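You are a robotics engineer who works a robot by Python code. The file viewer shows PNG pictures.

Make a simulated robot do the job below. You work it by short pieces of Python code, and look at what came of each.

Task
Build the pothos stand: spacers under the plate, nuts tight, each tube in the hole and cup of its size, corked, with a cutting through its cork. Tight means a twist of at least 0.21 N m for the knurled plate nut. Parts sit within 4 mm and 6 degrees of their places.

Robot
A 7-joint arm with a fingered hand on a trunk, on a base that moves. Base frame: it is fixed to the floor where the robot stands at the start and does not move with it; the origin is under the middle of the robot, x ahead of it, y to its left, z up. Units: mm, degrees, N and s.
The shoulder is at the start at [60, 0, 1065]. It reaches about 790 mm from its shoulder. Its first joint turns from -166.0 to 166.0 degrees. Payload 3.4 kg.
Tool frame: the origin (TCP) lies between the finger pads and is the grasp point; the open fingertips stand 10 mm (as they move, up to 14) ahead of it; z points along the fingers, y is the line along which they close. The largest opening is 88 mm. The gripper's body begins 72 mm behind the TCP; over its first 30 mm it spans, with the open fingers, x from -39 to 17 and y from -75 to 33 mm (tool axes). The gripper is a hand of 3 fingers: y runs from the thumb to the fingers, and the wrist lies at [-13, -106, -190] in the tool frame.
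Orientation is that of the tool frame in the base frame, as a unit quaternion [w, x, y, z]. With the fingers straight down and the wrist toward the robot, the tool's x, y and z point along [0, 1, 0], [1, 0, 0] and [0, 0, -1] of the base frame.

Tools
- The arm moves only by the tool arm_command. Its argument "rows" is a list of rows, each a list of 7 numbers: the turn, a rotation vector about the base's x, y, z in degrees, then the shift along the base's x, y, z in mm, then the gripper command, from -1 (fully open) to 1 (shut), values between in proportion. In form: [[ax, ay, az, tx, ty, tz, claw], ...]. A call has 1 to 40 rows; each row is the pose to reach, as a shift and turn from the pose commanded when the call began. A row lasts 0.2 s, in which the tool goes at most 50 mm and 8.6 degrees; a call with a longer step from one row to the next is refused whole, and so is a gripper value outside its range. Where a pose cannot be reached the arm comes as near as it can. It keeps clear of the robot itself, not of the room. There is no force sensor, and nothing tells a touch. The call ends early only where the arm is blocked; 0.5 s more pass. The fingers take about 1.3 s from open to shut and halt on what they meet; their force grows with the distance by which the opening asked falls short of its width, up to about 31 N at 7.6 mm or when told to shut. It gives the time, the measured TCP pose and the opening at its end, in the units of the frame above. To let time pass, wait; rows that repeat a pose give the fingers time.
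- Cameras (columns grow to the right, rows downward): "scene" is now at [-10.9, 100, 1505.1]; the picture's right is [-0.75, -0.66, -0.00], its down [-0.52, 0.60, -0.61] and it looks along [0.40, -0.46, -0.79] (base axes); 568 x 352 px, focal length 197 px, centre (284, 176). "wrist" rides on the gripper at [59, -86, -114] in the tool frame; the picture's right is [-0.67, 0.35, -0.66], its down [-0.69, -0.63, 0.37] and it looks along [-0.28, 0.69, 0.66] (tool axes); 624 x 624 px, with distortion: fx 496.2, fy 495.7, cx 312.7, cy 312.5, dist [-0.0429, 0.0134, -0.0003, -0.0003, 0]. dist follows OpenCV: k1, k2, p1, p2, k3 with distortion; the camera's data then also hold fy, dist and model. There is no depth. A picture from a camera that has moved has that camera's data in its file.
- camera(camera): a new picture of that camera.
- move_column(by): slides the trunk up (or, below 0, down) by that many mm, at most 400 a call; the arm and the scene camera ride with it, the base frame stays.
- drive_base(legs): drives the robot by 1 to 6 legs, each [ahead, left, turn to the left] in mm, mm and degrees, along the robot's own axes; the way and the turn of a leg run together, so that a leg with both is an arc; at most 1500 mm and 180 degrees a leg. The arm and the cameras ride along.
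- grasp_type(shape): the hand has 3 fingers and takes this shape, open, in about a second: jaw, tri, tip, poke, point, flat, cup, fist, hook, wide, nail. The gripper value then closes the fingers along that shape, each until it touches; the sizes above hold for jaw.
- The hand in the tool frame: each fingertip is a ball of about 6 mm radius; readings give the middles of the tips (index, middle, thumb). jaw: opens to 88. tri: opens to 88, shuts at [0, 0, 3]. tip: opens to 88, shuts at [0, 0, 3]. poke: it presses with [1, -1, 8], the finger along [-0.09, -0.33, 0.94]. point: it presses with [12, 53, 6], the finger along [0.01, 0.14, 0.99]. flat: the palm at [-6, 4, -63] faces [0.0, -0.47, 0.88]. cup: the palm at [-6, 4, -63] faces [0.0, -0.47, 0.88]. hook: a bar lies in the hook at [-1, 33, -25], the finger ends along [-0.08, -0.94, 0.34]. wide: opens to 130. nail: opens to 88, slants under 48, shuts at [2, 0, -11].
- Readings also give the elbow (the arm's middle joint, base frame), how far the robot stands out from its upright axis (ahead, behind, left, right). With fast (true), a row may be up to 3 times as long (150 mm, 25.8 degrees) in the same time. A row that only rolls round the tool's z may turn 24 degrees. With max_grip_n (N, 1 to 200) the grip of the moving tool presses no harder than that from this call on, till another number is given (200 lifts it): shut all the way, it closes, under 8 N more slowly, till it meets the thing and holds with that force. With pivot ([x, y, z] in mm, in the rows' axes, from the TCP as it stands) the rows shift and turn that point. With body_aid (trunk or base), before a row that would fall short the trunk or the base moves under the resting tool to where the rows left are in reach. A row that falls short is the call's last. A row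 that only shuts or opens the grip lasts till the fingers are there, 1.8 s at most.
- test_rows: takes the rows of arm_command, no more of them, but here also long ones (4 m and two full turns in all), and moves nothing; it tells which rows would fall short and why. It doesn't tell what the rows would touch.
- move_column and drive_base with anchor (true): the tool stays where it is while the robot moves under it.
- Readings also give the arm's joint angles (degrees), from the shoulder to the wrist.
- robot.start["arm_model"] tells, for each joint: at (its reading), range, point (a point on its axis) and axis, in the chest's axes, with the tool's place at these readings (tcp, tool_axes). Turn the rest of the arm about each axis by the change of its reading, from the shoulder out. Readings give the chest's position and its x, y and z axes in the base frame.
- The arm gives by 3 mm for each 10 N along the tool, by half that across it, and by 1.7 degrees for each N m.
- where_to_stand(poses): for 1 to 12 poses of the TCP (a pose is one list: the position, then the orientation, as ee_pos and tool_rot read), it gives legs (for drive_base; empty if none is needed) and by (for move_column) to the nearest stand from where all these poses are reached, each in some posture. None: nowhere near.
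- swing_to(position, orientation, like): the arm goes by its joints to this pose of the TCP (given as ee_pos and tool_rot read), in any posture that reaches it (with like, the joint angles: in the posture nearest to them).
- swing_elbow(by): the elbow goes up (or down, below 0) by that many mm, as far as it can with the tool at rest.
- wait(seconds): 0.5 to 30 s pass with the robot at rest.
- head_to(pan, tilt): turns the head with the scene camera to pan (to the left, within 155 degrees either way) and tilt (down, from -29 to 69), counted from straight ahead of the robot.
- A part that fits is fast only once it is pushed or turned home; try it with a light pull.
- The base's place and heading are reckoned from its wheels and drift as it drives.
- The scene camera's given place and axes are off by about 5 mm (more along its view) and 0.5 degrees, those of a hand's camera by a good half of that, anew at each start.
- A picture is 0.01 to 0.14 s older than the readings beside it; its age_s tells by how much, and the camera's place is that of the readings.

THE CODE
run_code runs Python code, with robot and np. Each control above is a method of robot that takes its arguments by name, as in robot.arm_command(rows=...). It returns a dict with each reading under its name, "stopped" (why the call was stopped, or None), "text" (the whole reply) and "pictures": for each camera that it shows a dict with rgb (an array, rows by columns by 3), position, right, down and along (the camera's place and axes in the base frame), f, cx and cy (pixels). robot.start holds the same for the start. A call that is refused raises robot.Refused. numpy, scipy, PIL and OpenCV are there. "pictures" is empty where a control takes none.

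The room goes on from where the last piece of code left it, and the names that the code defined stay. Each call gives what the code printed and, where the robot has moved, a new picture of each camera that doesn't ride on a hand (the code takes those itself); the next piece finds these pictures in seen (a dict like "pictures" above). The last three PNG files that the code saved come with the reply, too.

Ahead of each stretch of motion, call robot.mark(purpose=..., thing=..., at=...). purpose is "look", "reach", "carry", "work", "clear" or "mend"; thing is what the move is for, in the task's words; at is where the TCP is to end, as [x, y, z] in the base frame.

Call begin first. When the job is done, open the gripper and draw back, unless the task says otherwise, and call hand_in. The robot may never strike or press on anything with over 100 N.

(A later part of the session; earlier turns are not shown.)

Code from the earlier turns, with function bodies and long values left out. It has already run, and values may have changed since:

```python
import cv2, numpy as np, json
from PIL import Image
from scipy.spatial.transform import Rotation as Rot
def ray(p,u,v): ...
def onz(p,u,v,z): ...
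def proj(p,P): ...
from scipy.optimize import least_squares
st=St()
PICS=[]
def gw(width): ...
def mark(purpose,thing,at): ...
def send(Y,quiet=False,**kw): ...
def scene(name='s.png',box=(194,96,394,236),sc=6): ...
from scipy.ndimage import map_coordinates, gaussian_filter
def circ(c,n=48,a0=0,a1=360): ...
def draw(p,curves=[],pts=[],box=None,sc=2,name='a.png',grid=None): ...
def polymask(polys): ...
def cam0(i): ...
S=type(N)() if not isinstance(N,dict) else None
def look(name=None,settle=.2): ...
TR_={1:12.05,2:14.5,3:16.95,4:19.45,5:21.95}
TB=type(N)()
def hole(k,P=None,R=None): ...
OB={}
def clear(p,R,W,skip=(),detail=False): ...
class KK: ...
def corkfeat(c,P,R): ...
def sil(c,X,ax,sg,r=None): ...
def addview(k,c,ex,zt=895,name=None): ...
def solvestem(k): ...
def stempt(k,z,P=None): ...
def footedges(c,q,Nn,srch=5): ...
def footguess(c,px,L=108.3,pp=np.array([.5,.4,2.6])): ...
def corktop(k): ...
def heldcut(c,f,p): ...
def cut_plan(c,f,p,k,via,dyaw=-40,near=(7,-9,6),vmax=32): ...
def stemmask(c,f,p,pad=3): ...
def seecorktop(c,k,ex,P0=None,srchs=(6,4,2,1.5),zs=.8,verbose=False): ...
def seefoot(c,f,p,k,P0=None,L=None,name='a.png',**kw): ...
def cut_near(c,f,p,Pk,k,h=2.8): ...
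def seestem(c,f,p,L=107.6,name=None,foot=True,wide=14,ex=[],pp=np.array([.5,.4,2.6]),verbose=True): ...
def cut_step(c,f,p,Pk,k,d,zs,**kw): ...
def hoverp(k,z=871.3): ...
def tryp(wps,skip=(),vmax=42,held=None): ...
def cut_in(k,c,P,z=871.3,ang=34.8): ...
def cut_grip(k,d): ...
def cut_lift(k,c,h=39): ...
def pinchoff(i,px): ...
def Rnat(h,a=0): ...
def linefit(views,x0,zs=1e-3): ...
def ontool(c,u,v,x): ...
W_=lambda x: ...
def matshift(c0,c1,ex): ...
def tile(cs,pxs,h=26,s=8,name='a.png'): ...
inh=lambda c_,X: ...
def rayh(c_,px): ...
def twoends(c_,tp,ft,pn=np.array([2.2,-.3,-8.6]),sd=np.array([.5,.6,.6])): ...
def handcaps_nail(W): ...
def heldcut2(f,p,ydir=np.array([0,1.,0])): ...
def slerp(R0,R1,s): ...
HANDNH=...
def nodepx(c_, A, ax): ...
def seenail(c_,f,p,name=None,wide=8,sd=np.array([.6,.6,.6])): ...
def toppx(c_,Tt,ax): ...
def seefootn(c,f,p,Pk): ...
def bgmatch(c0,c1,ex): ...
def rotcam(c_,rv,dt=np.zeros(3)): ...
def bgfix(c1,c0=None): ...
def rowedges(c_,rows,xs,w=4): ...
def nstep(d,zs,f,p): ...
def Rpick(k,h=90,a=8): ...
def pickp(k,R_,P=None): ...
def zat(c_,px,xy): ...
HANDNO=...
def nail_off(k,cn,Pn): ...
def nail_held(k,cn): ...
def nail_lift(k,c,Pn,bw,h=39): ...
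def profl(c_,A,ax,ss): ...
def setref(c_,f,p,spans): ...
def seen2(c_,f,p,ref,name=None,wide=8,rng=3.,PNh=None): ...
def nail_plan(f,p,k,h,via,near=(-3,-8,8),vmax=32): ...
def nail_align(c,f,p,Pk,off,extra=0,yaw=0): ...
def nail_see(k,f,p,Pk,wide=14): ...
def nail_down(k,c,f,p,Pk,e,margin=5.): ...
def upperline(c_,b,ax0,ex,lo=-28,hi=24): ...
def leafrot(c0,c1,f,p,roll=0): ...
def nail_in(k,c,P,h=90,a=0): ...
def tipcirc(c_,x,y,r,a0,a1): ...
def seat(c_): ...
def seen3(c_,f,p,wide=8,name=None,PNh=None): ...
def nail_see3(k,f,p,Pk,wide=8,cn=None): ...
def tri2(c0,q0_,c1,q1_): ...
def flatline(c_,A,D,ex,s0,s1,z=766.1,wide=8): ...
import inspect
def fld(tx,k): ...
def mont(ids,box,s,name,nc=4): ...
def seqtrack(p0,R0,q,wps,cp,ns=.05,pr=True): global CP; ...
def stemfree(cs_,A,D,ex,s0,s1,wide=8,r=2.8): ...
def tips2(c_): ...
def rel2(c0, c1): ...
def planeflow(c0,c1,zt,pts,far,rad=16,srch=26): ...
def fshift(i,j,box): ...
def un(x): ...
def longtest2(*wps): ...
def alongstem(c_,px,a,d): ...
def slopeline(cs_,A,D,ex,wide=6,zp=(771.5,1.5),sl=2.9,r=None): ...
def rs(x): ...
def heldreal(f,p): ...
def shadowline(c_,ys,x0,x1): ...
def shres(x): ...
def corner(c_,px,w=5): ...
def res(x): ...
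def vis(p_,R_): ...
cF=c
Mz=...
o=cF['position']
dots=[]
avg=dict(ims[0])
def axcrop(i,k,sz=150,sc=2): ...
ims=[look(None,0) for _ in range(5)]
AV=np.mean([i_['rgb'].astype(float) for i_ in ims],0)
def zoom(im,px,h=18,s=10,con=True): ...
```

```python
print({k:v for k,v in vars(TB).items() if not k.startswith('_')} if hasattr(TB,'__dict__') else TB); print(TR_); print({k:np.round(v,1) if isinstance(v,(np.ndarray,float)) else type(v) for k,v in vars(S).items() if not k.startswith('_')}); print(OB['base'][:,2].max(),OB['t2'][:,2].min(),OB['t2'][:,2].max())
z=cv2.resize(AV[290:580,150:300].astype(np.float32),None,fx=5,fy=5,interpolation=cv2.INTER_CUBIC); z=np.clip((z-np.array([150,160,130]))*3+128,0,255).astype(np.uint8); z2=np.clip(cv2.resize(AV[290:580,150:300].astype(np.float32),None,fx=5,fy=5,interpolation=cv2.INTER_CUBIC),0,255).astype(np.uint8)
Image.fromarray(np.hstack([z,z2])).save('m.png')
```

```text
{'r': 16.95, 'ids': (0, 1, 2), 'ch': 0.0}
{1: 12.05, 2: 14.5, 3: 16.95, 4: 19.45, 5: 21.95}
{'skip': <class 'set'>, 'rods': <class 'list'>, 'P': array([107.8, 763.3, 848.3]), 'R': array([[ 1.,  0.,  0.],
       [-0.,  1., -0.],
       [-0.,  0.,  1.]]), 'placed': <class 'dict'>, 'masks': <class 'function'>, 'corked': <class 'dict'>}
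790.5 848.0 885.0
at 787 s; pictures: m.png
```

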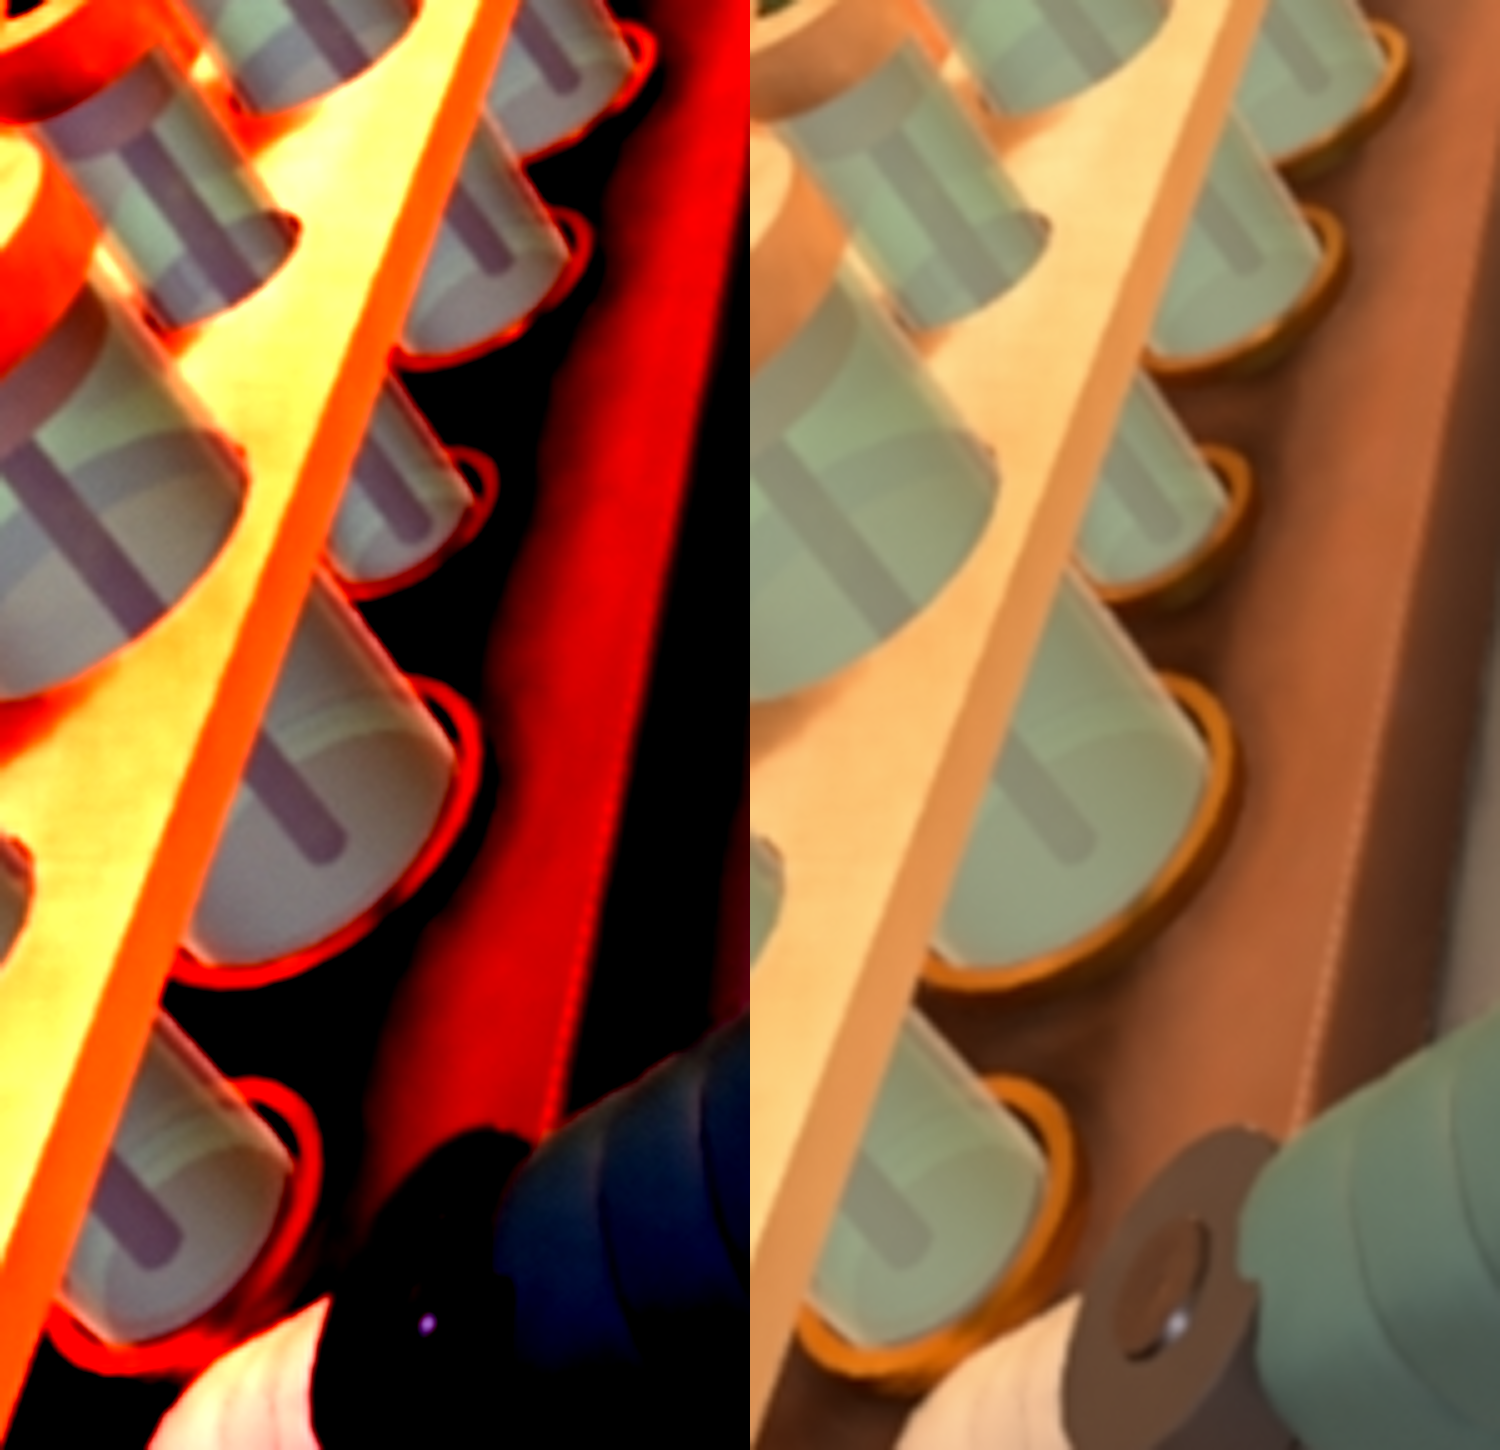

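```python
ZF=795.7
def band(c_,A,ax,ss,ch,wide=6,img=None):
    # middle of the dark band of the stem at stations ss: returns (s, px, score)
    I=(c_['rgb'] if img is None else img).astype(float); I=np.log(I@np.array(ch,float)+10); out=[]
    for s_ in ss:
        X=A+ax*s_; q=proj(c_,X)[0]
        if q.min()<14 or q.max()>610: continue
        t_=proj(c_,X+ax)[0]-q; t_/=np.linalg.norm(t_); n_=np.array([t_[1],-t_[0]]); e=[(proj(c_,sil(c_,X[None],ax,sg,2.8))[0]-q)@n_ for sg in (-1,1)]; hw=abs(e[1]-e[0])/2
        o=np.arange(-wide-hw-4,wide+hw+4,.1); v=np.mean([map_coordinates(I,[(q+o[:,None]*n_+j*t_)[:,1],(q+o[:,None]*n_+j*t_)[:,0]],order=1,mode='nearest') for j in (-2,-1,0,1,2)],0); g=np.gradient(gaussian_filter(v,7))*10
        cs_=np.arange(-wide,wide,.05); a=-np.interp(cs_-hw,o,g); b=np.interp(cs_+hw,o,g); sc=np.sqrt(np.clip(a,1e-6,None)*np.clip(b,1e-6,None)); j=sc.argmax()
        if 0<j<len(cs_)-1: out.append((s_,q+(cs_[j]+(e[0]+e[1])/2)*n_,sc[j]))
    return out
def linres(c_,px,A,ax):
    _,d=ray(c_,*px); o=c_['position']; n_=np.cross(ax,A-o); n_/=np.linalg.norm(n_); return (d@n_)/np.linalg.norm(d)*496
ST={}; CK={}
footpx={2:(180.5,538),5:(214.7,458.2),1:(231.7,395),3:(249,342.3),4:(262.7,306.2)}
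for k in (2,5,1,3,4):
    CK[k],_=seecorktop(cF,k,[],corktop(k)+[-1.5,1,.5],verbose=False,zs=.5); CK[k]=CK[k].copy()
    # put the cork at the range that the stand's pitch gives
    A=onz(cF,*footpx[k],ZF+CK[k][2]-896.2); ax=(CK[k]-A)/np.linalg.norm(CK[k]-A)
    ob=band(cF,A,ax,np.arange(106,134,2.),(1,0,0),5,AV)+band(cF,A,ax,np.r_[np.arange(4,16,2.),np.arange(56,74,2.)],(0,1,0),3,AV)
    def un(x): a=A+[x[0],x[1],0]; b=CK[k]+[x[2],x[3],0]; return a,(b-a)/np.linalg.norm(b-a)
    so=least_squares(lambda x:np.r_[[linres(cF,o_[1],*un(x))/.3 for o_ in ob],(proj(cF,un(x)[0])[0]-footpx[k])/.5,x[2:]/.8],np.zeros(4),loss='cauchy'); ST[k]=un(so.x)
    print(k,'cork',CK[k].round(1),'foot',(ST[k][0]-CK[k])[:2].round(1),'in hole',so.x[2:].round(1),'tilt',np.degrees(ST[k][1][:2]).round(1),'res',(np.median(np.abs(so.fun[:len(ob)]))*.3).round(2))
PNs=np.array([2.6,-1.6,-11.])
def onstem(k,z): A,ax=ST[k]; return A+ax*(z-A[2])/ax[2]
for k in (4,3,1,5,2):
    for h_,a_ in ((80,-12),(88,-12)):
        R_=Rnat(h_,a_); g_=np.array([*hole(k)[:2],918.])-R_@PNs; own=('pl%d'%k,); print(k,h_,a_,clear(g_,R_,17,own,True),clear(g_,R_,17,[n for n in OB if not n.startswith('pl') or n in own or n=='plate'],True),clear(g_,R_,3,own,True))
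```

```text
2 cork [ -9.8 766.1 896.2] foot [-4.   1.1] in hole [ 0.7 -0.5] tilt [ 2.7 -0.9] res 0.02
5 cork [ 47.6 764.7 896.5] foot [-5.9 -4.8] in hole [-0.1  0.1] tilt [3.3 2.8] res 0.02
1 cork [107.6 766.7 895.8] foot [-4.3 -4.7] in hole [-0.1  0.1] tilt [2.4 2.7] res 0.06
3 cork [163.7 765.  896.2] foot [ 4.  -4.1] in hole [-0.2  1.3] tilt [-2.4  3.1] res 0.02
4 cork [220.8 763.7 896.3] foot [ 1.4 -6. ] in hole [-0.2  1.8] tilt [-0.9  4.4] res 0.12
4 80 -12 (6.2, 'k4', 'mmid') (7.6, 'pl3', 'tmid') (6.2, 'k4', 'mmid')
4 88 -12 (6.3, 'k4', 'mmid') (11.0, 'pl3', 'tmid') (6.3, 'k4', 'mmid')
3 80 -12 (6.4, 'k3', 'mmid') (7.7, 'pl1', 'tmid') (6.4, 'k3', 'mmid')
3 88 -12 (6.4, 'k3', 'mmid') (11.0, 'pl1', 'tmid') (6.4, 'k3', 'mmid')
1 80 -12 (7.3, 'k1', 'mmid') (7.7, 'pl5', 'tmid') (7.3, 'k1', 'mmid')
1 88 -12 (7.2, 'k1', 'mmid') (11.0, 'pl5', 'tmid') (7.2, 'k1', 'mmid')
5 80 -12 (5.9, 'k5', 'mprox') (7.8, 'pl2', 'tbase') (5.9, 'k5', 'mprox')
5 88 -12 (6.0, 'k5', 'mmid') (12.6, 'pl2', 'tmid') (6.0, 'k5', 'mmid')
2 80 -12 (6.7, 'k2', 'mmid') (19.7, 'pl5', 'imid') (6.7, 'k2', 'mmid')
2 88 -12 (6.8, 'k2', 'mmid') (17.4, 'pl5', 'iprox') (6.8, 'k2', 'mmid')
at 787 s; pictures: none, as the robot has not moved
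```

```python
Rg=Rnat(88,-10); hv=np.array([np.cos(np.radians(88)),np.sin(np.radians(88)),0]); ZP=919.5
def gpose(k): return onstem(k,ZP)-Rg@PNs
k=4; hp_=gpose(k)-hv*46+[0,0,2]
wps=[(np.array([80,668,921.]),slerp(st.R,Rg,.6),gw(40)),(hp_+[-25,-22,0],Rg,gw(20)),(hp_,Rg,gw(20))]
Y=tryp(wps,vmax=44); print(longtest2(*wps,(gpose(k),Rg)))
mark('mend','rightmost cutting: set it straight',gpose(k))
r=send(Y); c=look('w.png'); cV=c
```

```text
hand (26.6, 'k4', 'ttip', [221.0, 732.0, 917.0]) | held None
9 every row is in reach fingertips at the last pose, as now bent (base frame): [[575.0, -529.0, 916.0], [556.0, -466.0, 915.0], [613.0, -441.0, 915.0]]
 q [  3.  62. -40. 104.   8. -54. 115.   0.] elbow max 139.0
every row is in reach
t 789.7 p [222.4 731.7 916.4] dp [ 1.7  0.1 -0.6] dR [ 0.04 -0.03 -0.17] w 20.8 q [  1.  63. -42. 104.   9. -54. 117.] stop None
at 790 s; pictures: scene, w.png
```

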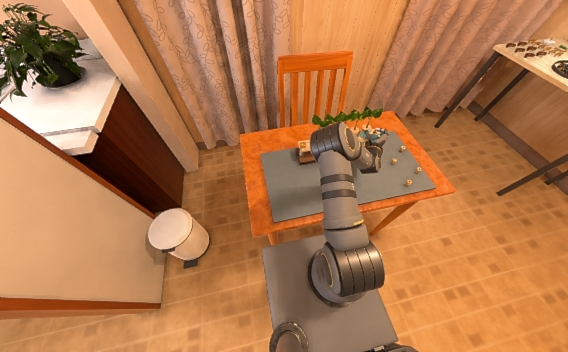

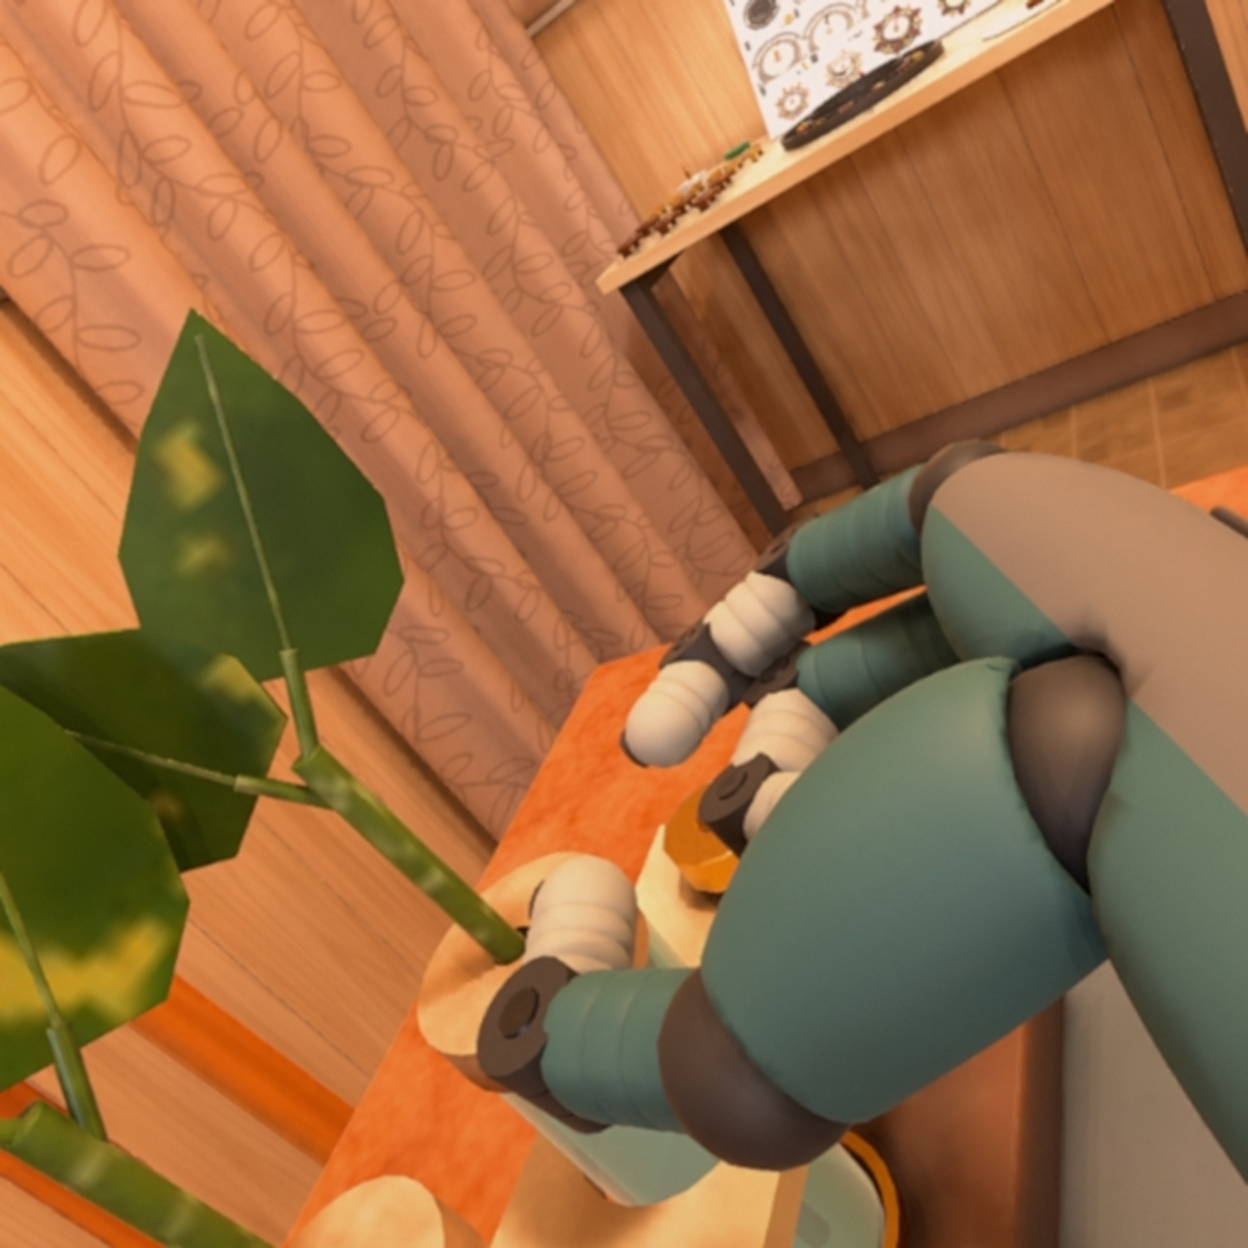

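```python
HM={'open':HANDNO,'shut':HANDNH}
def unmasked(ob,ex,grow=5):
    M=cv2.dilate(polymask(ex),np.ones((2*grow+1,2*grow+1),np.uint8)); return [o for o in ob if M[int(round(o[1][1])),int(round(o[1][0]))]==0]
def rel_line(x,Pk_): a=Pk_+[x[0],x[1],ZF-896.2]; b=Pk_+[x[2],x[3],0]; return a,(b-a)/np.linalg.norm(b-a)
def viewobs(c_,x,Pk_,ex,wide=6,img=None,low=True):
    A,ax=rel_line(x,Pk_); ob=band(c_,A,ax,np.arange(105,134,1.5),(1,0,0),wide,img)
    if low: ob+=[o for o in band(c_,A,ax,np.arange(52,76,1.5),(0,1,0),wide,img) if o[2]>.004]
    return unmasked(ob,ex)
SX={k:np.r_[(ST[k][0]-CK[k])[:2],(onstem(k,CK[k][2])-CK[k])[:2]] for k in ST}
VW={k:[(cF,CK[k],viewobs(cF,SX[k],CK[k],[],3,AV),footpx[k])] for k in ST}
def fitstem(k,verbose=True):
    def res(x):
        out=[x[2:]/.7]
        for c_,Pk_,ob,fp in VW[k]:
            A,ax=rel_line(x,Pk_); r_=np.array([linres(c_,o[1],A,ax) for o in ob]); out.append(r_/.4*np.sqrt(6/max(len(ob),6)))
            if fp is not None: out.append((proj(c_,A)[0]-fp)/1.)
        return np.concatenate(out)
    so=least_squares(res,SX[k],loss='soft_l1'); SX[k]=so.x; A,ax=rel_line(so.x,np.zeros(3))
    if verbose: print(k,'foot',so.x[:2].round(1),'in hole',so.x[2:].round(1),'tilt',np.degrees(ax[:2]).round(2),'sd',np.sqrt(np.diag(np.linalg.inv(so.jac.T@so.jac))).round(2),'max res',np.abs(so.fun).max().round(1),[len(v[2]) for v in VW[k]])
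def corkin(c_,k,P0,ex):
    A,ax=rel_line(SX[k],P0); sm=proj(c_,np.array([A+ax*s_+d_ for s_,d_ in ((99,c_['right']*4+c_['down']*-4),(135,c_['right']*4+c_['down']*-4),(135,c_['right']*-4+c_['down']*4),(99,c_['right']*-4+c_['down']*4))]))
    Pk_,Rk_=seecorktop(c_,k,ex+[sm.tolist()],P0,verbose=True,zs=.5); return Pk_,Rk_
PkV,Rk_=corkin(cV,4,CK[4],HANDNO); KK.ids=(0,1); X,_,i_=corkfeat(cV,PkV,Rk_)
ob=viewobs(cV,SX[4],PkV,HANDNO); VW[4].append((cV,PkV,ob,None)); fitstem(4); A,ax=rel_line(SX[4],PkV); print(proj(cV,A))
draw(cV,[PkV+X[i_>=0]@Rk_.T,circ([*A,2.8],12)],[np.array([o[1] for o in ob])],box=(140,360,460,624),sc=4,name='a.png')
```

```text
P [220.74 762.21 896.94] yaw -0.0 tilt [-0.  -0.1] sd [0.2 0.3 0.2 0.3 0.2 0.6] [(0, 21, 0.06), (1, 1, 0.0), (2, 8, 0.13), (3, 4, 0.2)]
4 foot [ 0.1 -7.3] in hole [0.5 2.4] tilt [0.21 5.46] sd [1.22 0.99 0.27 0.33] max res 3.4 [36, 20]
[[409.12549195 616.07141455]]
at 790 s; pictures: a.png
```

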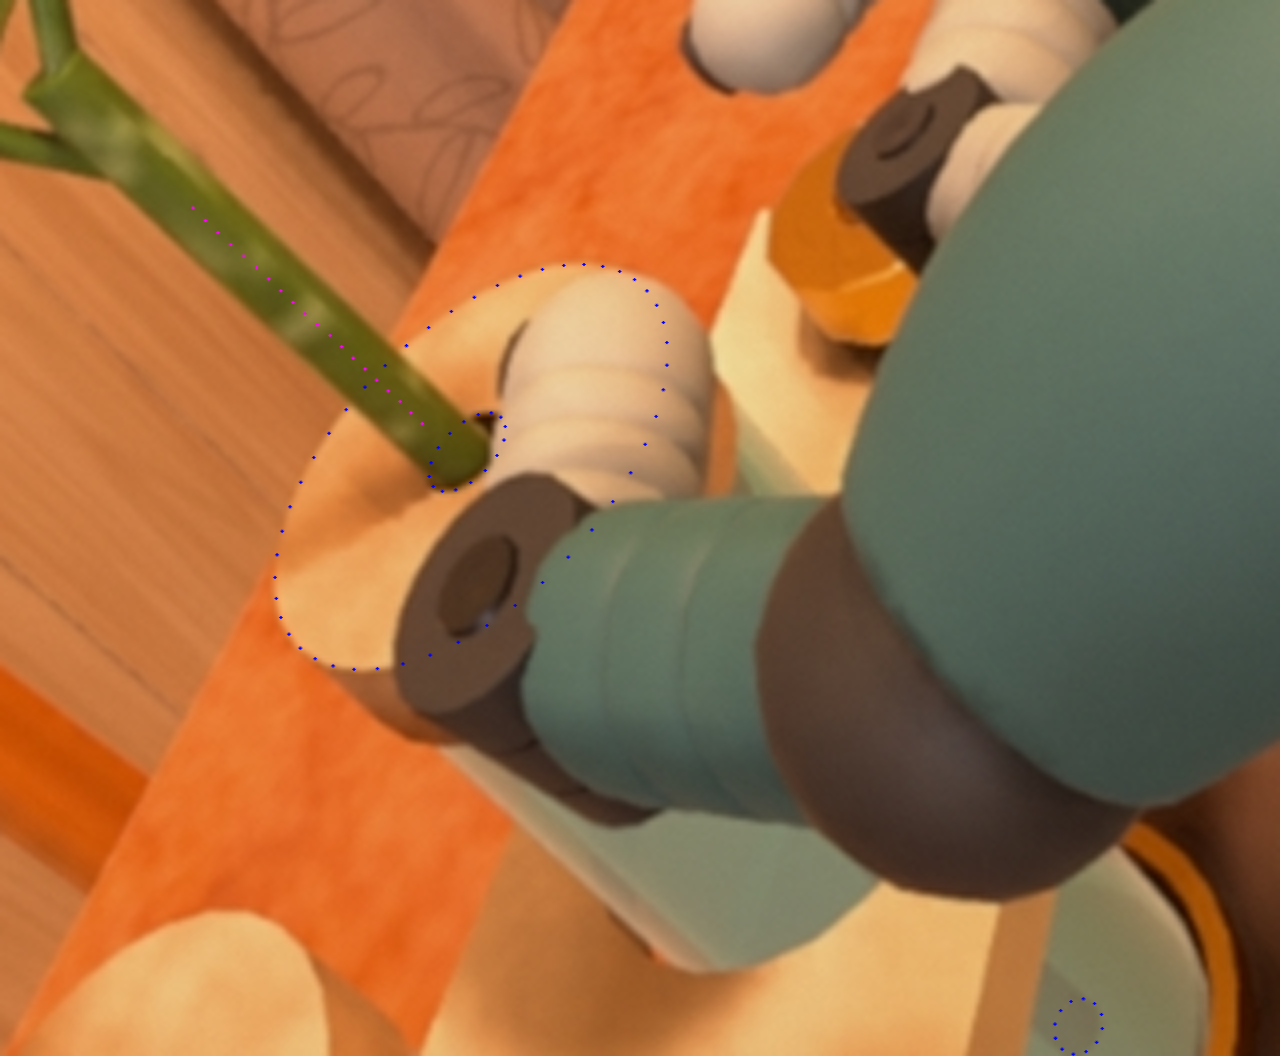

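```python
def fitstem(k,verbose=True):
    n=len(VW[k])
    def res(x):
        out=[x[2:4]/.9,[max(np.linalg.norm(x[2:4])-1.25,0)/.1]]
        for j,(c_,Pk_,ob,fp) in enumerate(VW[k]):
            dn=x[4+2*j:6+2*j]; out.append(dn/(np.linalg.norm(Pk_-c_['position'])/450)); A,ax=rel_line(x,Pk_+[*dn,0]); r_=np.array([linres(c_,o[1],A,ax) for o in ob]); out.append(r_/.4*np.sqrt(6/max(len(ob),6)))
            if fp is not None: out.append((proj(c_,A)[0]-fp)/1.)
        return np.concatenate(out)
    so=least_squares(res,np.r_[SX[k],np.zeros(2*n)]); SX[k]=so.x[:4]; A,ax=rel_line(so.x,np.zeros(3))
    if verbose: print(k,'foot',so.x[:2].round(1),'in hole',so.x[2:4].round(1),'tilt',np.degrees(ax[:2]).round(2),'sd',np.sqrt(np.diag(np.linalg.inv(so.jac.T@so.jac)))[:2].round(2),'max res',np.abs(so.fun).max().round(1),[len(v[2]) for v in VW[k]])
VW[4][-1]=(cV,PkV,ob,(408,614.3)); fitstem(4)
def leafyaw(k,c_,Pk_,px,c2=None,P2=None,px2=None):
    A,ax=rel_line(SX[k],Pk_); o1,d1=ray(c_,*px); o2,d2=ray(c2,*px2); o2=o2+Pk_-P2; s_=np.linalg.lstsq(np.c_[d1,-d2],o2-o1,rcond=None)[0]; X=o1+d1*s_[0]; gap=np.linalg.norm(X-o2-d2*s_[1]); w_=X-A; L_=w_@ax; w_=w_-ax*L_
    print('leaf point L',L_.round(1),'radius',np.linalg.norm(w_).round(1),'yaw',np.degrees(np.arctan2(w_[1],w_[0])).round(1),'gap',gap.round(1)); return w_/np.linalg.norm(w_)
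LY={}; LY[4]=leafyaw(4,cV,PkV,(96,154.5),cF,CK[4],(158.5,83))
def approach(k,c_,Pk_):
    A,ax=rel_line(SX[k],Pk_); G=A+ax*(Pk_[2]+ZP-896.2-A[2])/ax[2]; d=G-(c_['t']+c_['Rt']@PNs); d=d+(c_['t']-st.p)*.3; s_=d@hv; lat=d-hv*s_
    Y=np.array([[0,0,0,*(hv*s_*a+lat*b),st.g] for a,b in ((.3,.7),(.72,1),(.93,1),(1,1))]); print('d',d.round(1),clear(st.p+d,st.R,20,('pl%d'%k,),True)); return Y
Y=approach(4,cV,PkV); r=send(Y); c=look('w.png'); cW=c
```

```text
4 foot [ 0.8 -7.3] in hole [0.  1.3] tilt [-0.43  4.85] sd [0.5  0.45] max res 1.6 [36, 20]
leaf point L 207.4 radius 34.0 yaw -47.1 gap 1.0
d [ 0.7 44.2 -1.1] (4.4, 'pl3', 'tmid')
t 790.9 p [222.2 777.  913.8] dp [ 0.8  1.1 -2.1] dR [ 0.04 -0.04 -0.33] w 20.8 q [  2.  66. -40.  93.  13. -46. 114.] stop None
at 791 s; pictures: scene, w.png
```

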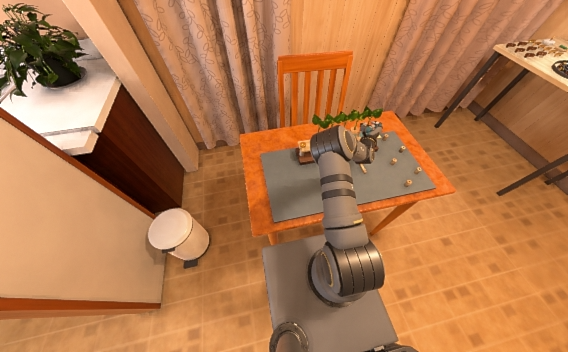

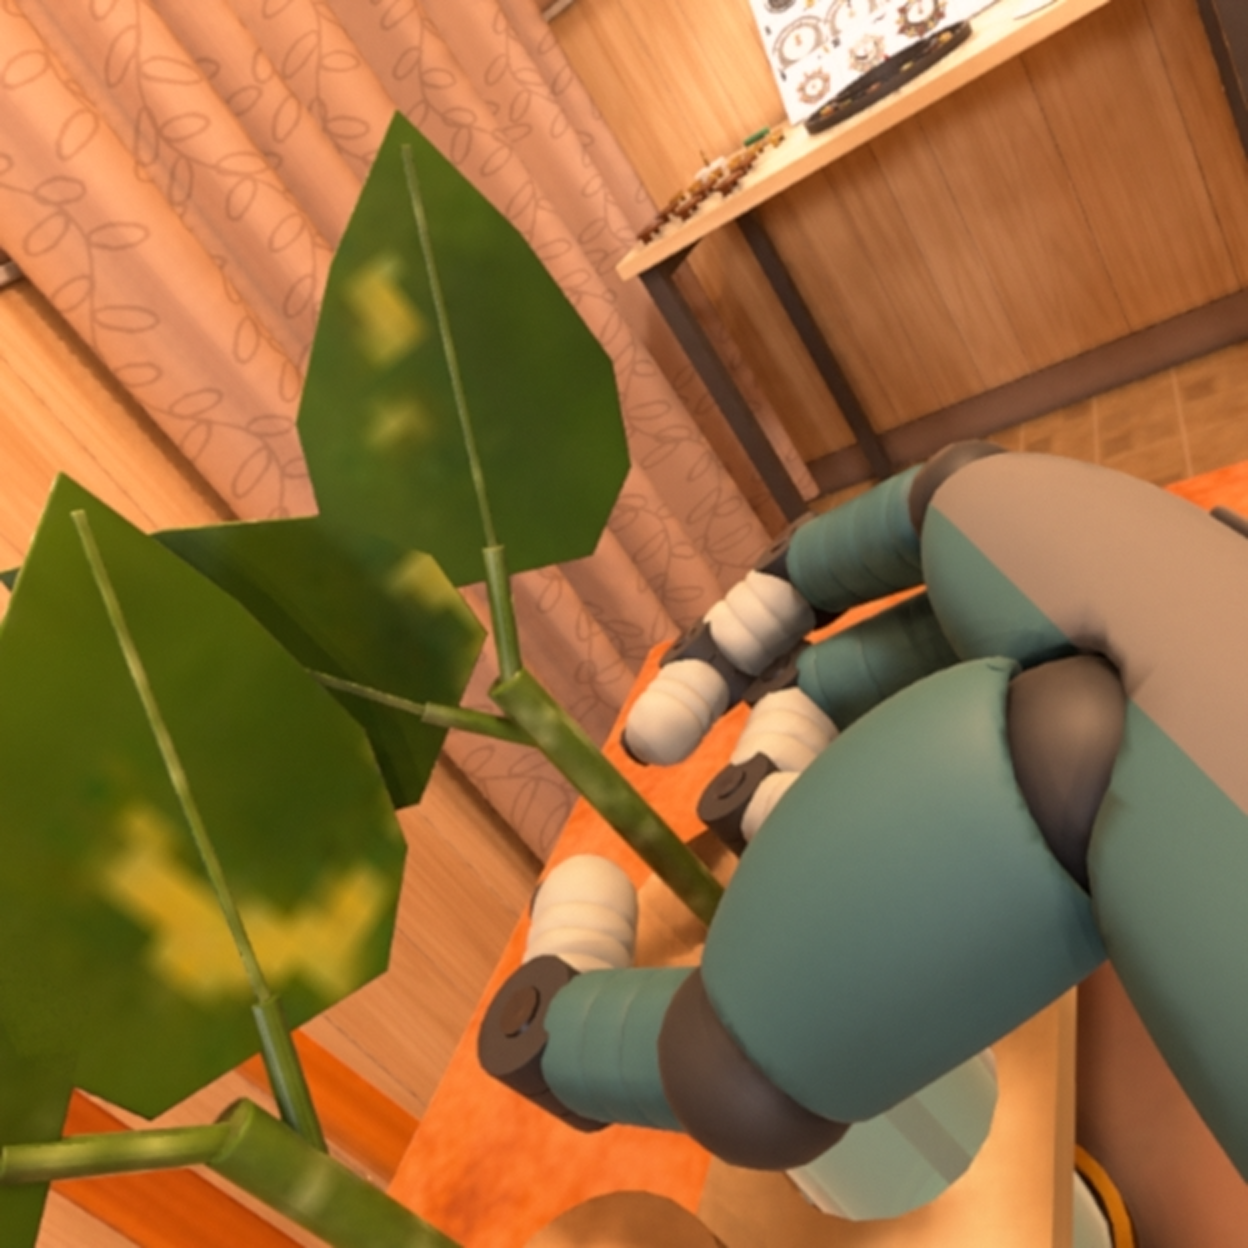

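```python
def subpx(m):
    j=np.unravel_index(m.argmax(),m.shape)
    if min(j)==0 or j[0]==m.shape[0]-1 or j[1]==m.shape[1]-1: return None
    sub=lambda a,b,c_:.5*(a-c_)/(a-2*b+c_); return np.array([j[1]+sub(*m[j[0],j[1]-1:j[1]+2]),j[0]+sub(*m[j[0]-1:j[0]+2,j[1]])]),float(m.max())
def feat(c_): return np.log(c_['rgb'][...,0].astype(np.float32)+12)
def warpmatch(c0,c1,q0,plane,T,rad=8,srch=4):
    # patch of picture 0 at q0, lying on plane (point,normal), moved by T (function), looked for in picture 1
    x,y=int(round(q0[0])),int(round(q0[1])); w=rad+srch; cs_=np.array([(x-w,y-w),(x+w,y-w),(x+w,y+w),(x-w,y+w),(x,y)],float); o=c0['position']; ds=np.array([ray(c0,*a)[1] for a in cs_]); Xs=o+ds*(((plane[0]-o)@plane[1])/(ds@plane[1]))[:,None]; Q=proj(c1,T(Xs))
    if Q.min()<0 or Q.max()>623 or min(x,y)<rad or max(x,y)>623-rad: return None
    Hm=cv2.getPerspectiveTransform(np.float32([[0,0],[2*w,0],[2*w,2*w],[0,2*w]]),np.float32(Q[:4])); S_=cv2.warpPerspective(feat(c1),Hm,(2*w+1,2*w+1),flags=cv2.INTER_LINEAR|cv2.WARP_INVERSE_MAP)
    m=subpx(cv2.matchTemplate(S_,feat(c0)[y-rad:y+rad+1,x-rad:x+rad+1],cv2.TM_CCOEFF_NORMED))
    if m is None or m[1]<.8: return None
    return Xs[4],cv2.perspectiveTransform(np.float32([[m[0]+rad]]),Hm)[0,0]
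def turned(c_,rv,dt=np.zeros(3)):
    k=dict(c_); Rr=Rot.from_rotvec(np.radians(rv)).as_matrix(); k['position']=c_['t']+dt+Rr@(c_['position']-c_['t']); k['t']=c_['t']+dt; k['Rt']=Rr@c_['Rt']
    for a in ('right','down','along'): k[a]=Rr@c_[a]
    return k
def pick(c_,mask,n=40,dmin=9):
    g=cv2.GaussianBlur(feat(c_),(0,0),1.); q=cv2.goodFeaturesToTrack(g,n,.01,dmin,mask=mask.astype(np.uint8),blockSize=7); return q[:,0]
def greenmask(c_):
    I=c_['rgb'].astype(float); return (I[...,1]>.85*I[...,0])&(I[...,2]<.62*I[...,1])
def bgrot(c0,c1):
    # attitude of picture 1 set by the far background of picture 0
    m=np.zeros((624,624),bool); m[14:190,14:610]=True; m&=cv2.dilate(greenmask(c0).astype(np.uint8),np.ones((41,41),np.uint8))==0; O=[]
    for q in pick(c0,m,60,18):
        o,d=ray(c0,*q); d=d/np.linalg.norm(d); rg=min(1700,(1500-o[1])/max(d[1],.05)); r_=warpmatch(c0,c1,q,(o+d*rg,d),lambda X:X,rad=11,srch=7)
        if r_ is not None: O.append(r_)
    X=np.array([o[0] for o in O]); Q=np.array([o[1] for o in O]); so=least_squares(lambda x:(proj(turned(c1,x),X)-Q).ravel()/.5,np.zeros(3),loss='cauchy'); print('bg',so.x.round(2),len(O),(np.median(np.abs(so.fun))*.5).round(2),end=' | '); return turned(c1,so.x)
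def leafmask(c_,k,A,ax,e1):
    poly=np.array([(134,0),(140,12),(147,34),(175,44),(212,38),(212,-38),(175,-44),(147,-34),(140,-12)],float); q=proj(c_,A+ax*poly[:,:1]+e1*poly[:,1:]); m=np.zeros((624,624),np.uint8); cv2.fillPoly(m,[q.round().astype(np.int32)],1)
    return (m>0)&(cv2.dilate(cv2.morphologyEx(greenmask(c_).astype(np.uint8),cv2.MORPH_CLOSE,np.ones((21,21),np.uint8)),np.ones((5,5),np.uint8))>0)
def trackcut(c0,A,ax,e1,qs,c1,x0,ex,rot_sd=20.,srchs=(14,4),name=None):
    # rigid motion x of the cutting (turn about the point at the cork top, shift) from picture 0 to picture 1
    C=A+ax*100.5; nrm=np.cross(ax,e1); x=np.array(x0,float)
    mv=lambda x,X:C+x[3:]+Rot.from_rotvec(np.radians(x[:3])).apply(X-C)
    for sr in srchs:
        O=[r_ for r_ in (warpmatch(c0,c1,q,(A,nrm),lambda X:mv(x,X),srch=sr) for q in qs) if r_ is not None]; X=np.array([o[0] for o in O]); Q=np.array([o[1] for o in O])
        A1=mv(x,A); ax1=Rot.from_rotvec(np.radians(x[:3])).apply(ax); ob=unmasked(band(c1,A1,ax1,np.arange(105,134,1.5),(1,0,0),sr+1)+[o for o in band(c1,A1,ax1,np.arange(52,76,1.5),(0,1,0),sr+4) if o[2]>.004],ex)
        def res(x):
            A1=mv(x,A); ax1=Rot.from_rotvec(np.radians(x[:3])).apply(ax); return np.r_[(proj(c1,mv(x,X))-Q).ravel()/(.35 if sr<6 else 1.5),[linres(c1,o[1],A1,ax1)/(.6 if sr<6 else 2) for o in ob],x[:3]/rot_sd]
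        so=least_squares(res,x,loss='cauchy'); x=so.x
    A1=mv(x,A); ax1=Rot.from_rotvec(np.radians(x[:3])).apply(ax); sd=np.sqrt(np.diag(np.linalg.inv(so.jac.T@so.jac))); n=len(X)
    print('turn',x[:3].round(2),'shift',x[3:].round(1),'sd',sd[:3].round(2),'n',n,len(ob),'res',(np.median(np.abs(so.fun[:2*n]))*.35).round(2),(np.median(np.abs(so.fun[2*n:-3]))*.6).round(2),'TILT',np.degrees(ax1[:2]).round(2))
    if name:
        good=np.linalg.norm(so.fun[:2*n].reshape(-1,2),axis=1)<3; im=np.ascontiguousarray(cv2.resize(c1['rgb'],None,fx=2,fy=2,interpolation=cv2.INTER_CUBIC))
        for q,g_ in zip(Q,good): cv2.circle(im,tuple(int(v) for v in (q+.5)*2),4,(0,255,255) if g_ else (255,0,0),1)
        for o in ob: cv2.circle(im,tuple(int(v) for v in (o[1]+.5)*2),2,(255,0,255),-1)
        for q in proj(c1,A1+ax1*np.arange(0,150,6.)[:,None]): cv2.circle(im,tuple(int(v) for v in (q+.5)*2),1,(0,0,255),-1)
        Image.fromarray(im).save(name)
    return x,A1,ax1
k=4; cWb=bgrot(cV,cW); A,ax=rel_line(SX[k],PkV); e1=LY[k]
mV=leafmask(cV,k,A,ax,e1); mV[:,:60]=False; mV[335:,:110]=False
x,AW,axW=trackcut(cV,A,ax,e1,pick(cV,mV),cWb,np.zeros(6),HANDNO,rot_sd=.15,name='a.png'); PkW=PkV+x[3:]
G=AW+axW*((cWb['t']+cWb['Rt']@PNs-AW)@axW); print('stem in hand',(cWb['Rt'].T@(G-cWb['t'])).round(2),'pinch over cork',(G-PkW).round(1))
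```

```text
bg [-0.07 -0.14 -0.17] 34 0.45 | turn [-0.05  0.03  0.02] shift [-0.2 -0.6 -0.5] sd [0.1  0.11 0.14] n 39 19 res 0.21 0.04 TILT [-0.41  4.89]
stem in hand [  2.49  -1.34 -12.23] pinch over cork [-0.1  3.2 22.6]
at 791 s; pictures: a.png
```

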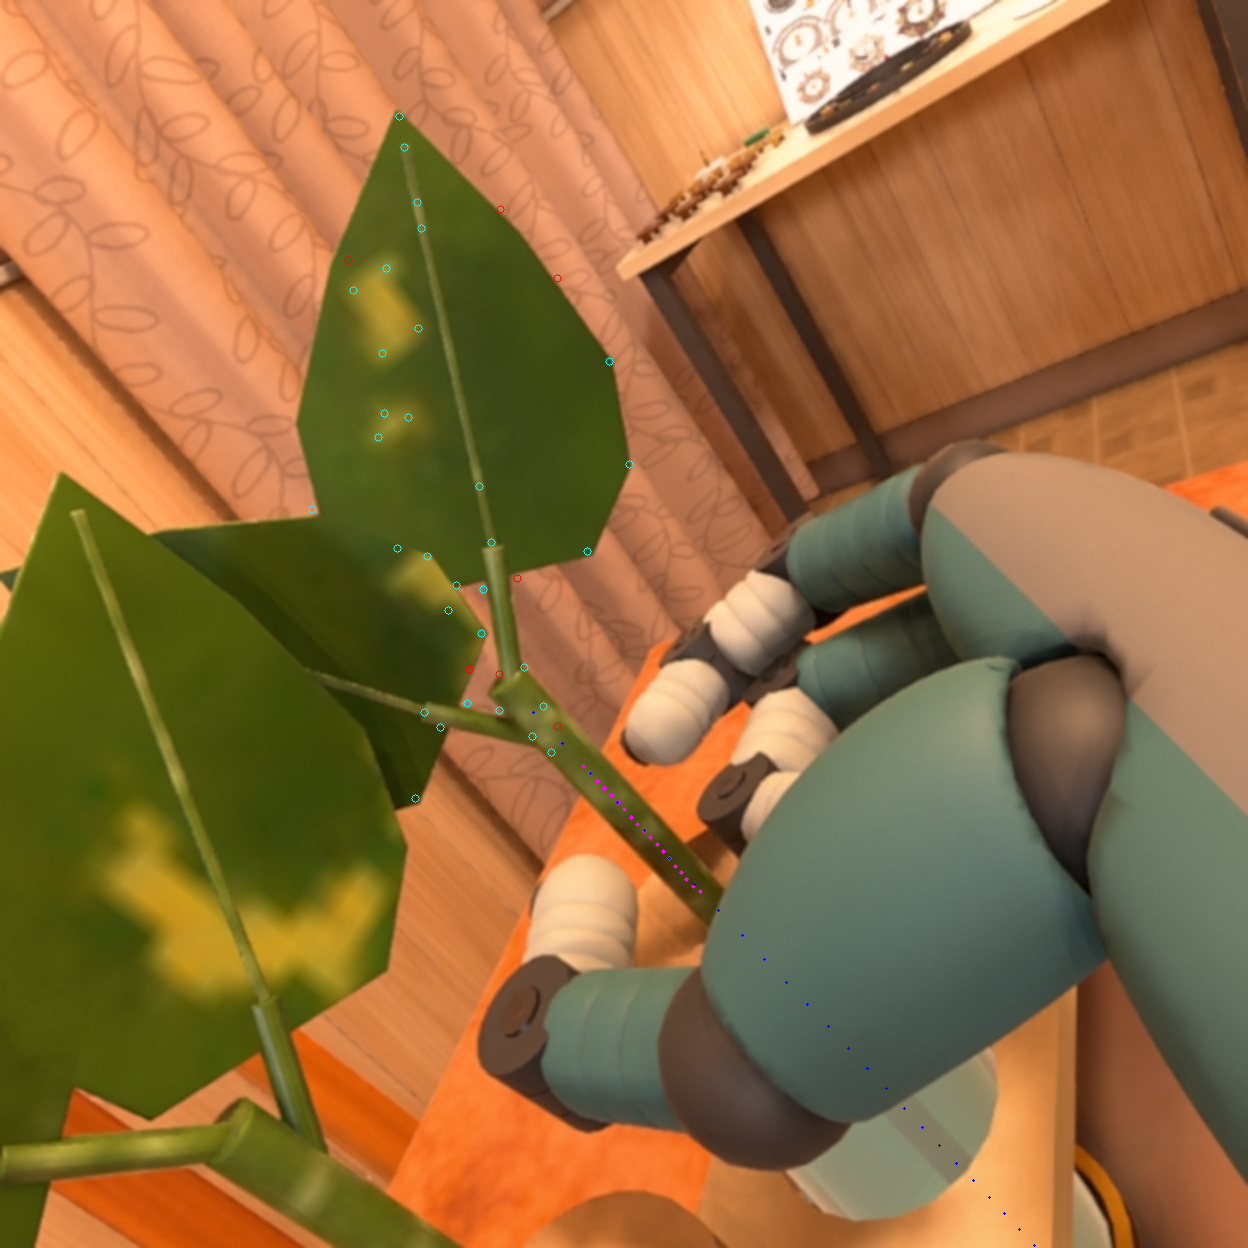

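```python
def lowband(c_,A,ax,wide,img=None):
    I=(c_['rgb'] if img is None else img).astype(float); out=[]
    for o in band(c_,A,ax,np.r_[np.arange(3,18,1.5),np.arange(40,76,1.5)],(0,1,0),wide,img):
        t_=proj(c_,A+ax*(o[0]+1))[0]-proj(c_,A+ax*o[0])[0]; t_/=np.linalg.norm(t_); n_=np.array([t_[1],-t_[0]]); hw=2.8*496/np.linalg.norm(A+ax*o[0]-c_['position'])*1.15+3
        P_=np.clip(np.array([o[1]+n_*a*hw+t_*b for a in (-1,0,1) for b in (-3,3)]).round().astype(int),0,623); v=I[P_[:,1],P_[:,0]]
        if (v[:,1]>.9*v[:,0]).all() and (v[:,2]>.68*v[:,1]).all() and (v[:,0]>.8*v[:,1]).all() and v[:,1].min()>95 and o[2]>.004: out.append(o)
    return out
src=inspect.getsource(trackcut).replace("unmasked(band(c1,A1,ax1,np.arange(105,134,1.5),(1,0,0),sr+1)+[o for o in band(c1,A1,ax1,np.arange(52,76,1.5),(0,1,0),sr+4) if o[2]>.004],ex)","unmasked(band(c1,A1,ax1,np.arange(105,134,1.5),(1,0,0),sr+1),ex)+lowband(c1,A1,ax1,sr+4)"); exec(src)
def viewobs(c_,x,Pk_,ex,wide=6,img=None):
    A,ax=rel_line(x,Pk_); return unmasked(band(c_,A,ax,np.arange(105,134,1.5),(1,0,0),wide,img),ex)+lowband(c_,A,ax,wide+2,img)
ob=viewobs(cWb,SX[4],PkW,HANDNO); A,ax=rel_line(SX[4],PkW); print([(o[0],round(linres(cWb,o[1],A,ax),1),round(o[2],3)) for o in ob])
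VW[4][0]=(cF,CK[4],viewobs(cF,SX[4],CK[4],[],3,AV),footpx[4]); VW[4][1]=(cV,PkV,viewobs(cV,SX[4],PkV,HANDNO),(408,614.3)); VW[4].append((cWb,PkW,ob,None)); fitstem(4)
for v in VW[4]:
    A,ax=rel_line(SX[4],v[1]); print([(o[0],round(linres(v[0],o[1],A,ax),1)) for o in v[2][::3]])
print(AW.round(1),PkW.round(1))
```

```text
[(np.float64(106.5), np.float64(0.4), np.float64(0.215)), (np.float64(108.0), np.float64(0.9), np.float64(0.141)), (np.float64(109.5), np.float64(1.2), np.float64(0.142)), (np.float64(111.0), np.float64(0.9), np.float64(0.149)), (np.float64(112.5), np.float64(0.7), np.float64(0.167)), (np.float64(114.0), np.float64(0.1), np.float64(0.27)), (np.float64(115.5), np.float64(0.1), np.float64(0.324)), (np.float64(117.0), np.float64(0.1), np.float64(0.313)), (np.float64(118.5), np.float64(0.0), np.float64(0.294)), (np.float64(120.0), np.float64(0.0), np.float64(0.3)), (np.float64(121.5), np.float64(0.0), np.float64(0.313)), (np.float64(123.0), np.float64(0.1), np.float64(0.303)), (np.float64(124.5), np.float64(0.0), np.float64(0.281)), (np.float64(126.0), np.float64(0.0), np.float64(0.271)), (np.float64(127.5), np.float64(-0.1), np.float64(0.252)), (np.float64(129.0), np.float64(0.1), np.float64(0.247)), (np.float64(130.5), np.float64(0.0), np.float64(0.224)), (np.float64(132.0), np.float64(0.1), np.float64(0.193)), (np.float64(133.5), np.float64(0.0), np.float64(0.162)), (np.float64(40.0), np.float64(0.9), np.float64(0.033)), (np.float64(41.5), np.float64(1.0), np.float64(0.034)), (np.float64(43.0), np.float64(1.0), np.float64(0.033)), (np.float64(44.5), np.float64(1.0), np.float64(0.034)), (np.float64(46.0), np.float64(0.9), np.float64(0.032))]
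4 foot [ 1.  -6.9] in hole [-0.1  1.1] tilt [-0.64  4.58] sd [0.42 0.44] max res 6.4 [42, 21, 24]
[(np.float64(105.0), np.float64(0.5)), (np.float64(109.5), np.float64(2.0)), (np.float64(114.0), np.float64(2.1)), (np.float64(118.5), np.float64(2.3)), (np.float64(123.0), np.float64(1.8)), (np.float64(127.5), np.float64(2.1)), (np.float64(132.0), np.float64(0.6)), (np.float64(4.5), np.float64(0.7)), (np.float64(9.0), np.float64(0.7)), (np.float64(53.5), np.float64(0.6)), (np.float64(58.0), np.float64(0.5)), (np.float64(62.5), np.float64(0.5)), (np.float64(67.0), np.float64(0.5)), (np.float64(71.5), np.float64(0.5))]
[(np.float64(105.0), np.float64(0.4)), (np.float64(109.5), np.float64(0.1)), (np.float64(114.0), np.float64(-0.0)), (np.float64(118.5), np.float64(-0.1)), (np.float64(123.0), np.float64(-0.1)), (np.float64(127.5), np.float64(-0.2)), (np.float64(132.0), np.float64(-0.2))]
[(np.float64(106.5), np.float64(0.3)), (np.float64(111.0), np.float64(0.8)), (np.float64(115.5), np.float64(-0.0)), (np.float64(120.0), np.float64(-0.1)), (np.float64(124.5), np.float64(-0.1)), (np.float64(129.0), np.float64(-0.0)), (np.float64(133.5), np.float64(-0.1)), (np.float64(43.0), np.float64(0.8))]
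[221.3 754.3 796. ] [220.5 761.6 896.5]
at 791 s; pictures: none, as the robot has not moved
```

```python
class Job: pass
J=Job(); J.k=4; J.c0=cWb; J.Pk=PkW.copy(); J.A,J.ax=rel_line(SX[4],PkW); J.e1=LY[4]-J.ax*(LY[4]@J.ax); J.e1/=np.linalg.norm(J.e1)
m=leafmask(cWb,4,J.A,J.ax,J.e1); ex_=np.zeros((624,624),np.uint8); cv2.fillPoly(ex_,[np.array([(0,220),(40,225),(170,335),(215,420),(205,500),(180,624),(0,624)],np.int32)],1); J.qs=pick(cWb,m&(ex_==0)&(polymask(HANDNO)==0),40,10); J.x=np.zeros(6)
def statics(c0,Pk_,k):
    # fixed things near the tube, as planes: plate top and the base's top
    m=np.zeros((624,624),bool); m[470:612,330:575]=True; m&=cv2.dilate(polymask(HANDNO),np.ones((3,3),np.uint8))==0; return pick(c0,m,25,10)
def see(name='a.png',pred=None,ex=None):
    c_=look(None); cb=bgrot(J.c0,c_); x0=J.x if pred is None else pred
    J.x,J.A1,J.ax1=trackcut(J.c0,J.A,J.ax,J.e1,J.qs,cb,x0,HANDNH if ex is None else ex,name=name); J.c1=cb
    G=J.A1+J.ax1*((cb['t']+cb['Rt']@PNs-J.A1)@J.ax1); H=J.A1+J.ax1*(J.Pk[2]-J.A1[2])/J.ax1[2]
    print('stem in hand',(cb['Rt'].T@(G-cb['t'])).round(1),'pinch over cork',(G-J.Pk).round(1),'in hole',(H-J.Pk)[:2].round(1),'foot',(J.A1-J.Pk-[0,0,ZF-896.2]).round(1))
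d=-hv*1.
r=send(np.array([[0,0,0,*d,1.]])); see()
```

```text
t 792.7 p [220.7 776.4 914.1] dp [-0.6  1.5 -1.8] dR [ 0.04 -0.03 -0.17] w 1.8 q [  2.  66. -40.  93.  13. -47. 114.] stop None
bg [-0.07 -0.11 -0.19] 34 0.09 | turn [ 1.33 -4.83 -5.9 ] shift [-0.6 -0.6  0.6] sd [0.21 0.21 0.46] n 37 3 res 0.21 0.32 TILT [-5.04  3.54]
stem in hand [  2.2  -2.9 -13.4] pinch over cork [-2.7  1.8 22.7] in hole [-0.7  0.4] foot [ 8.1 -5.8  0.8]
at 793 s; pictures: scene, a.png
```

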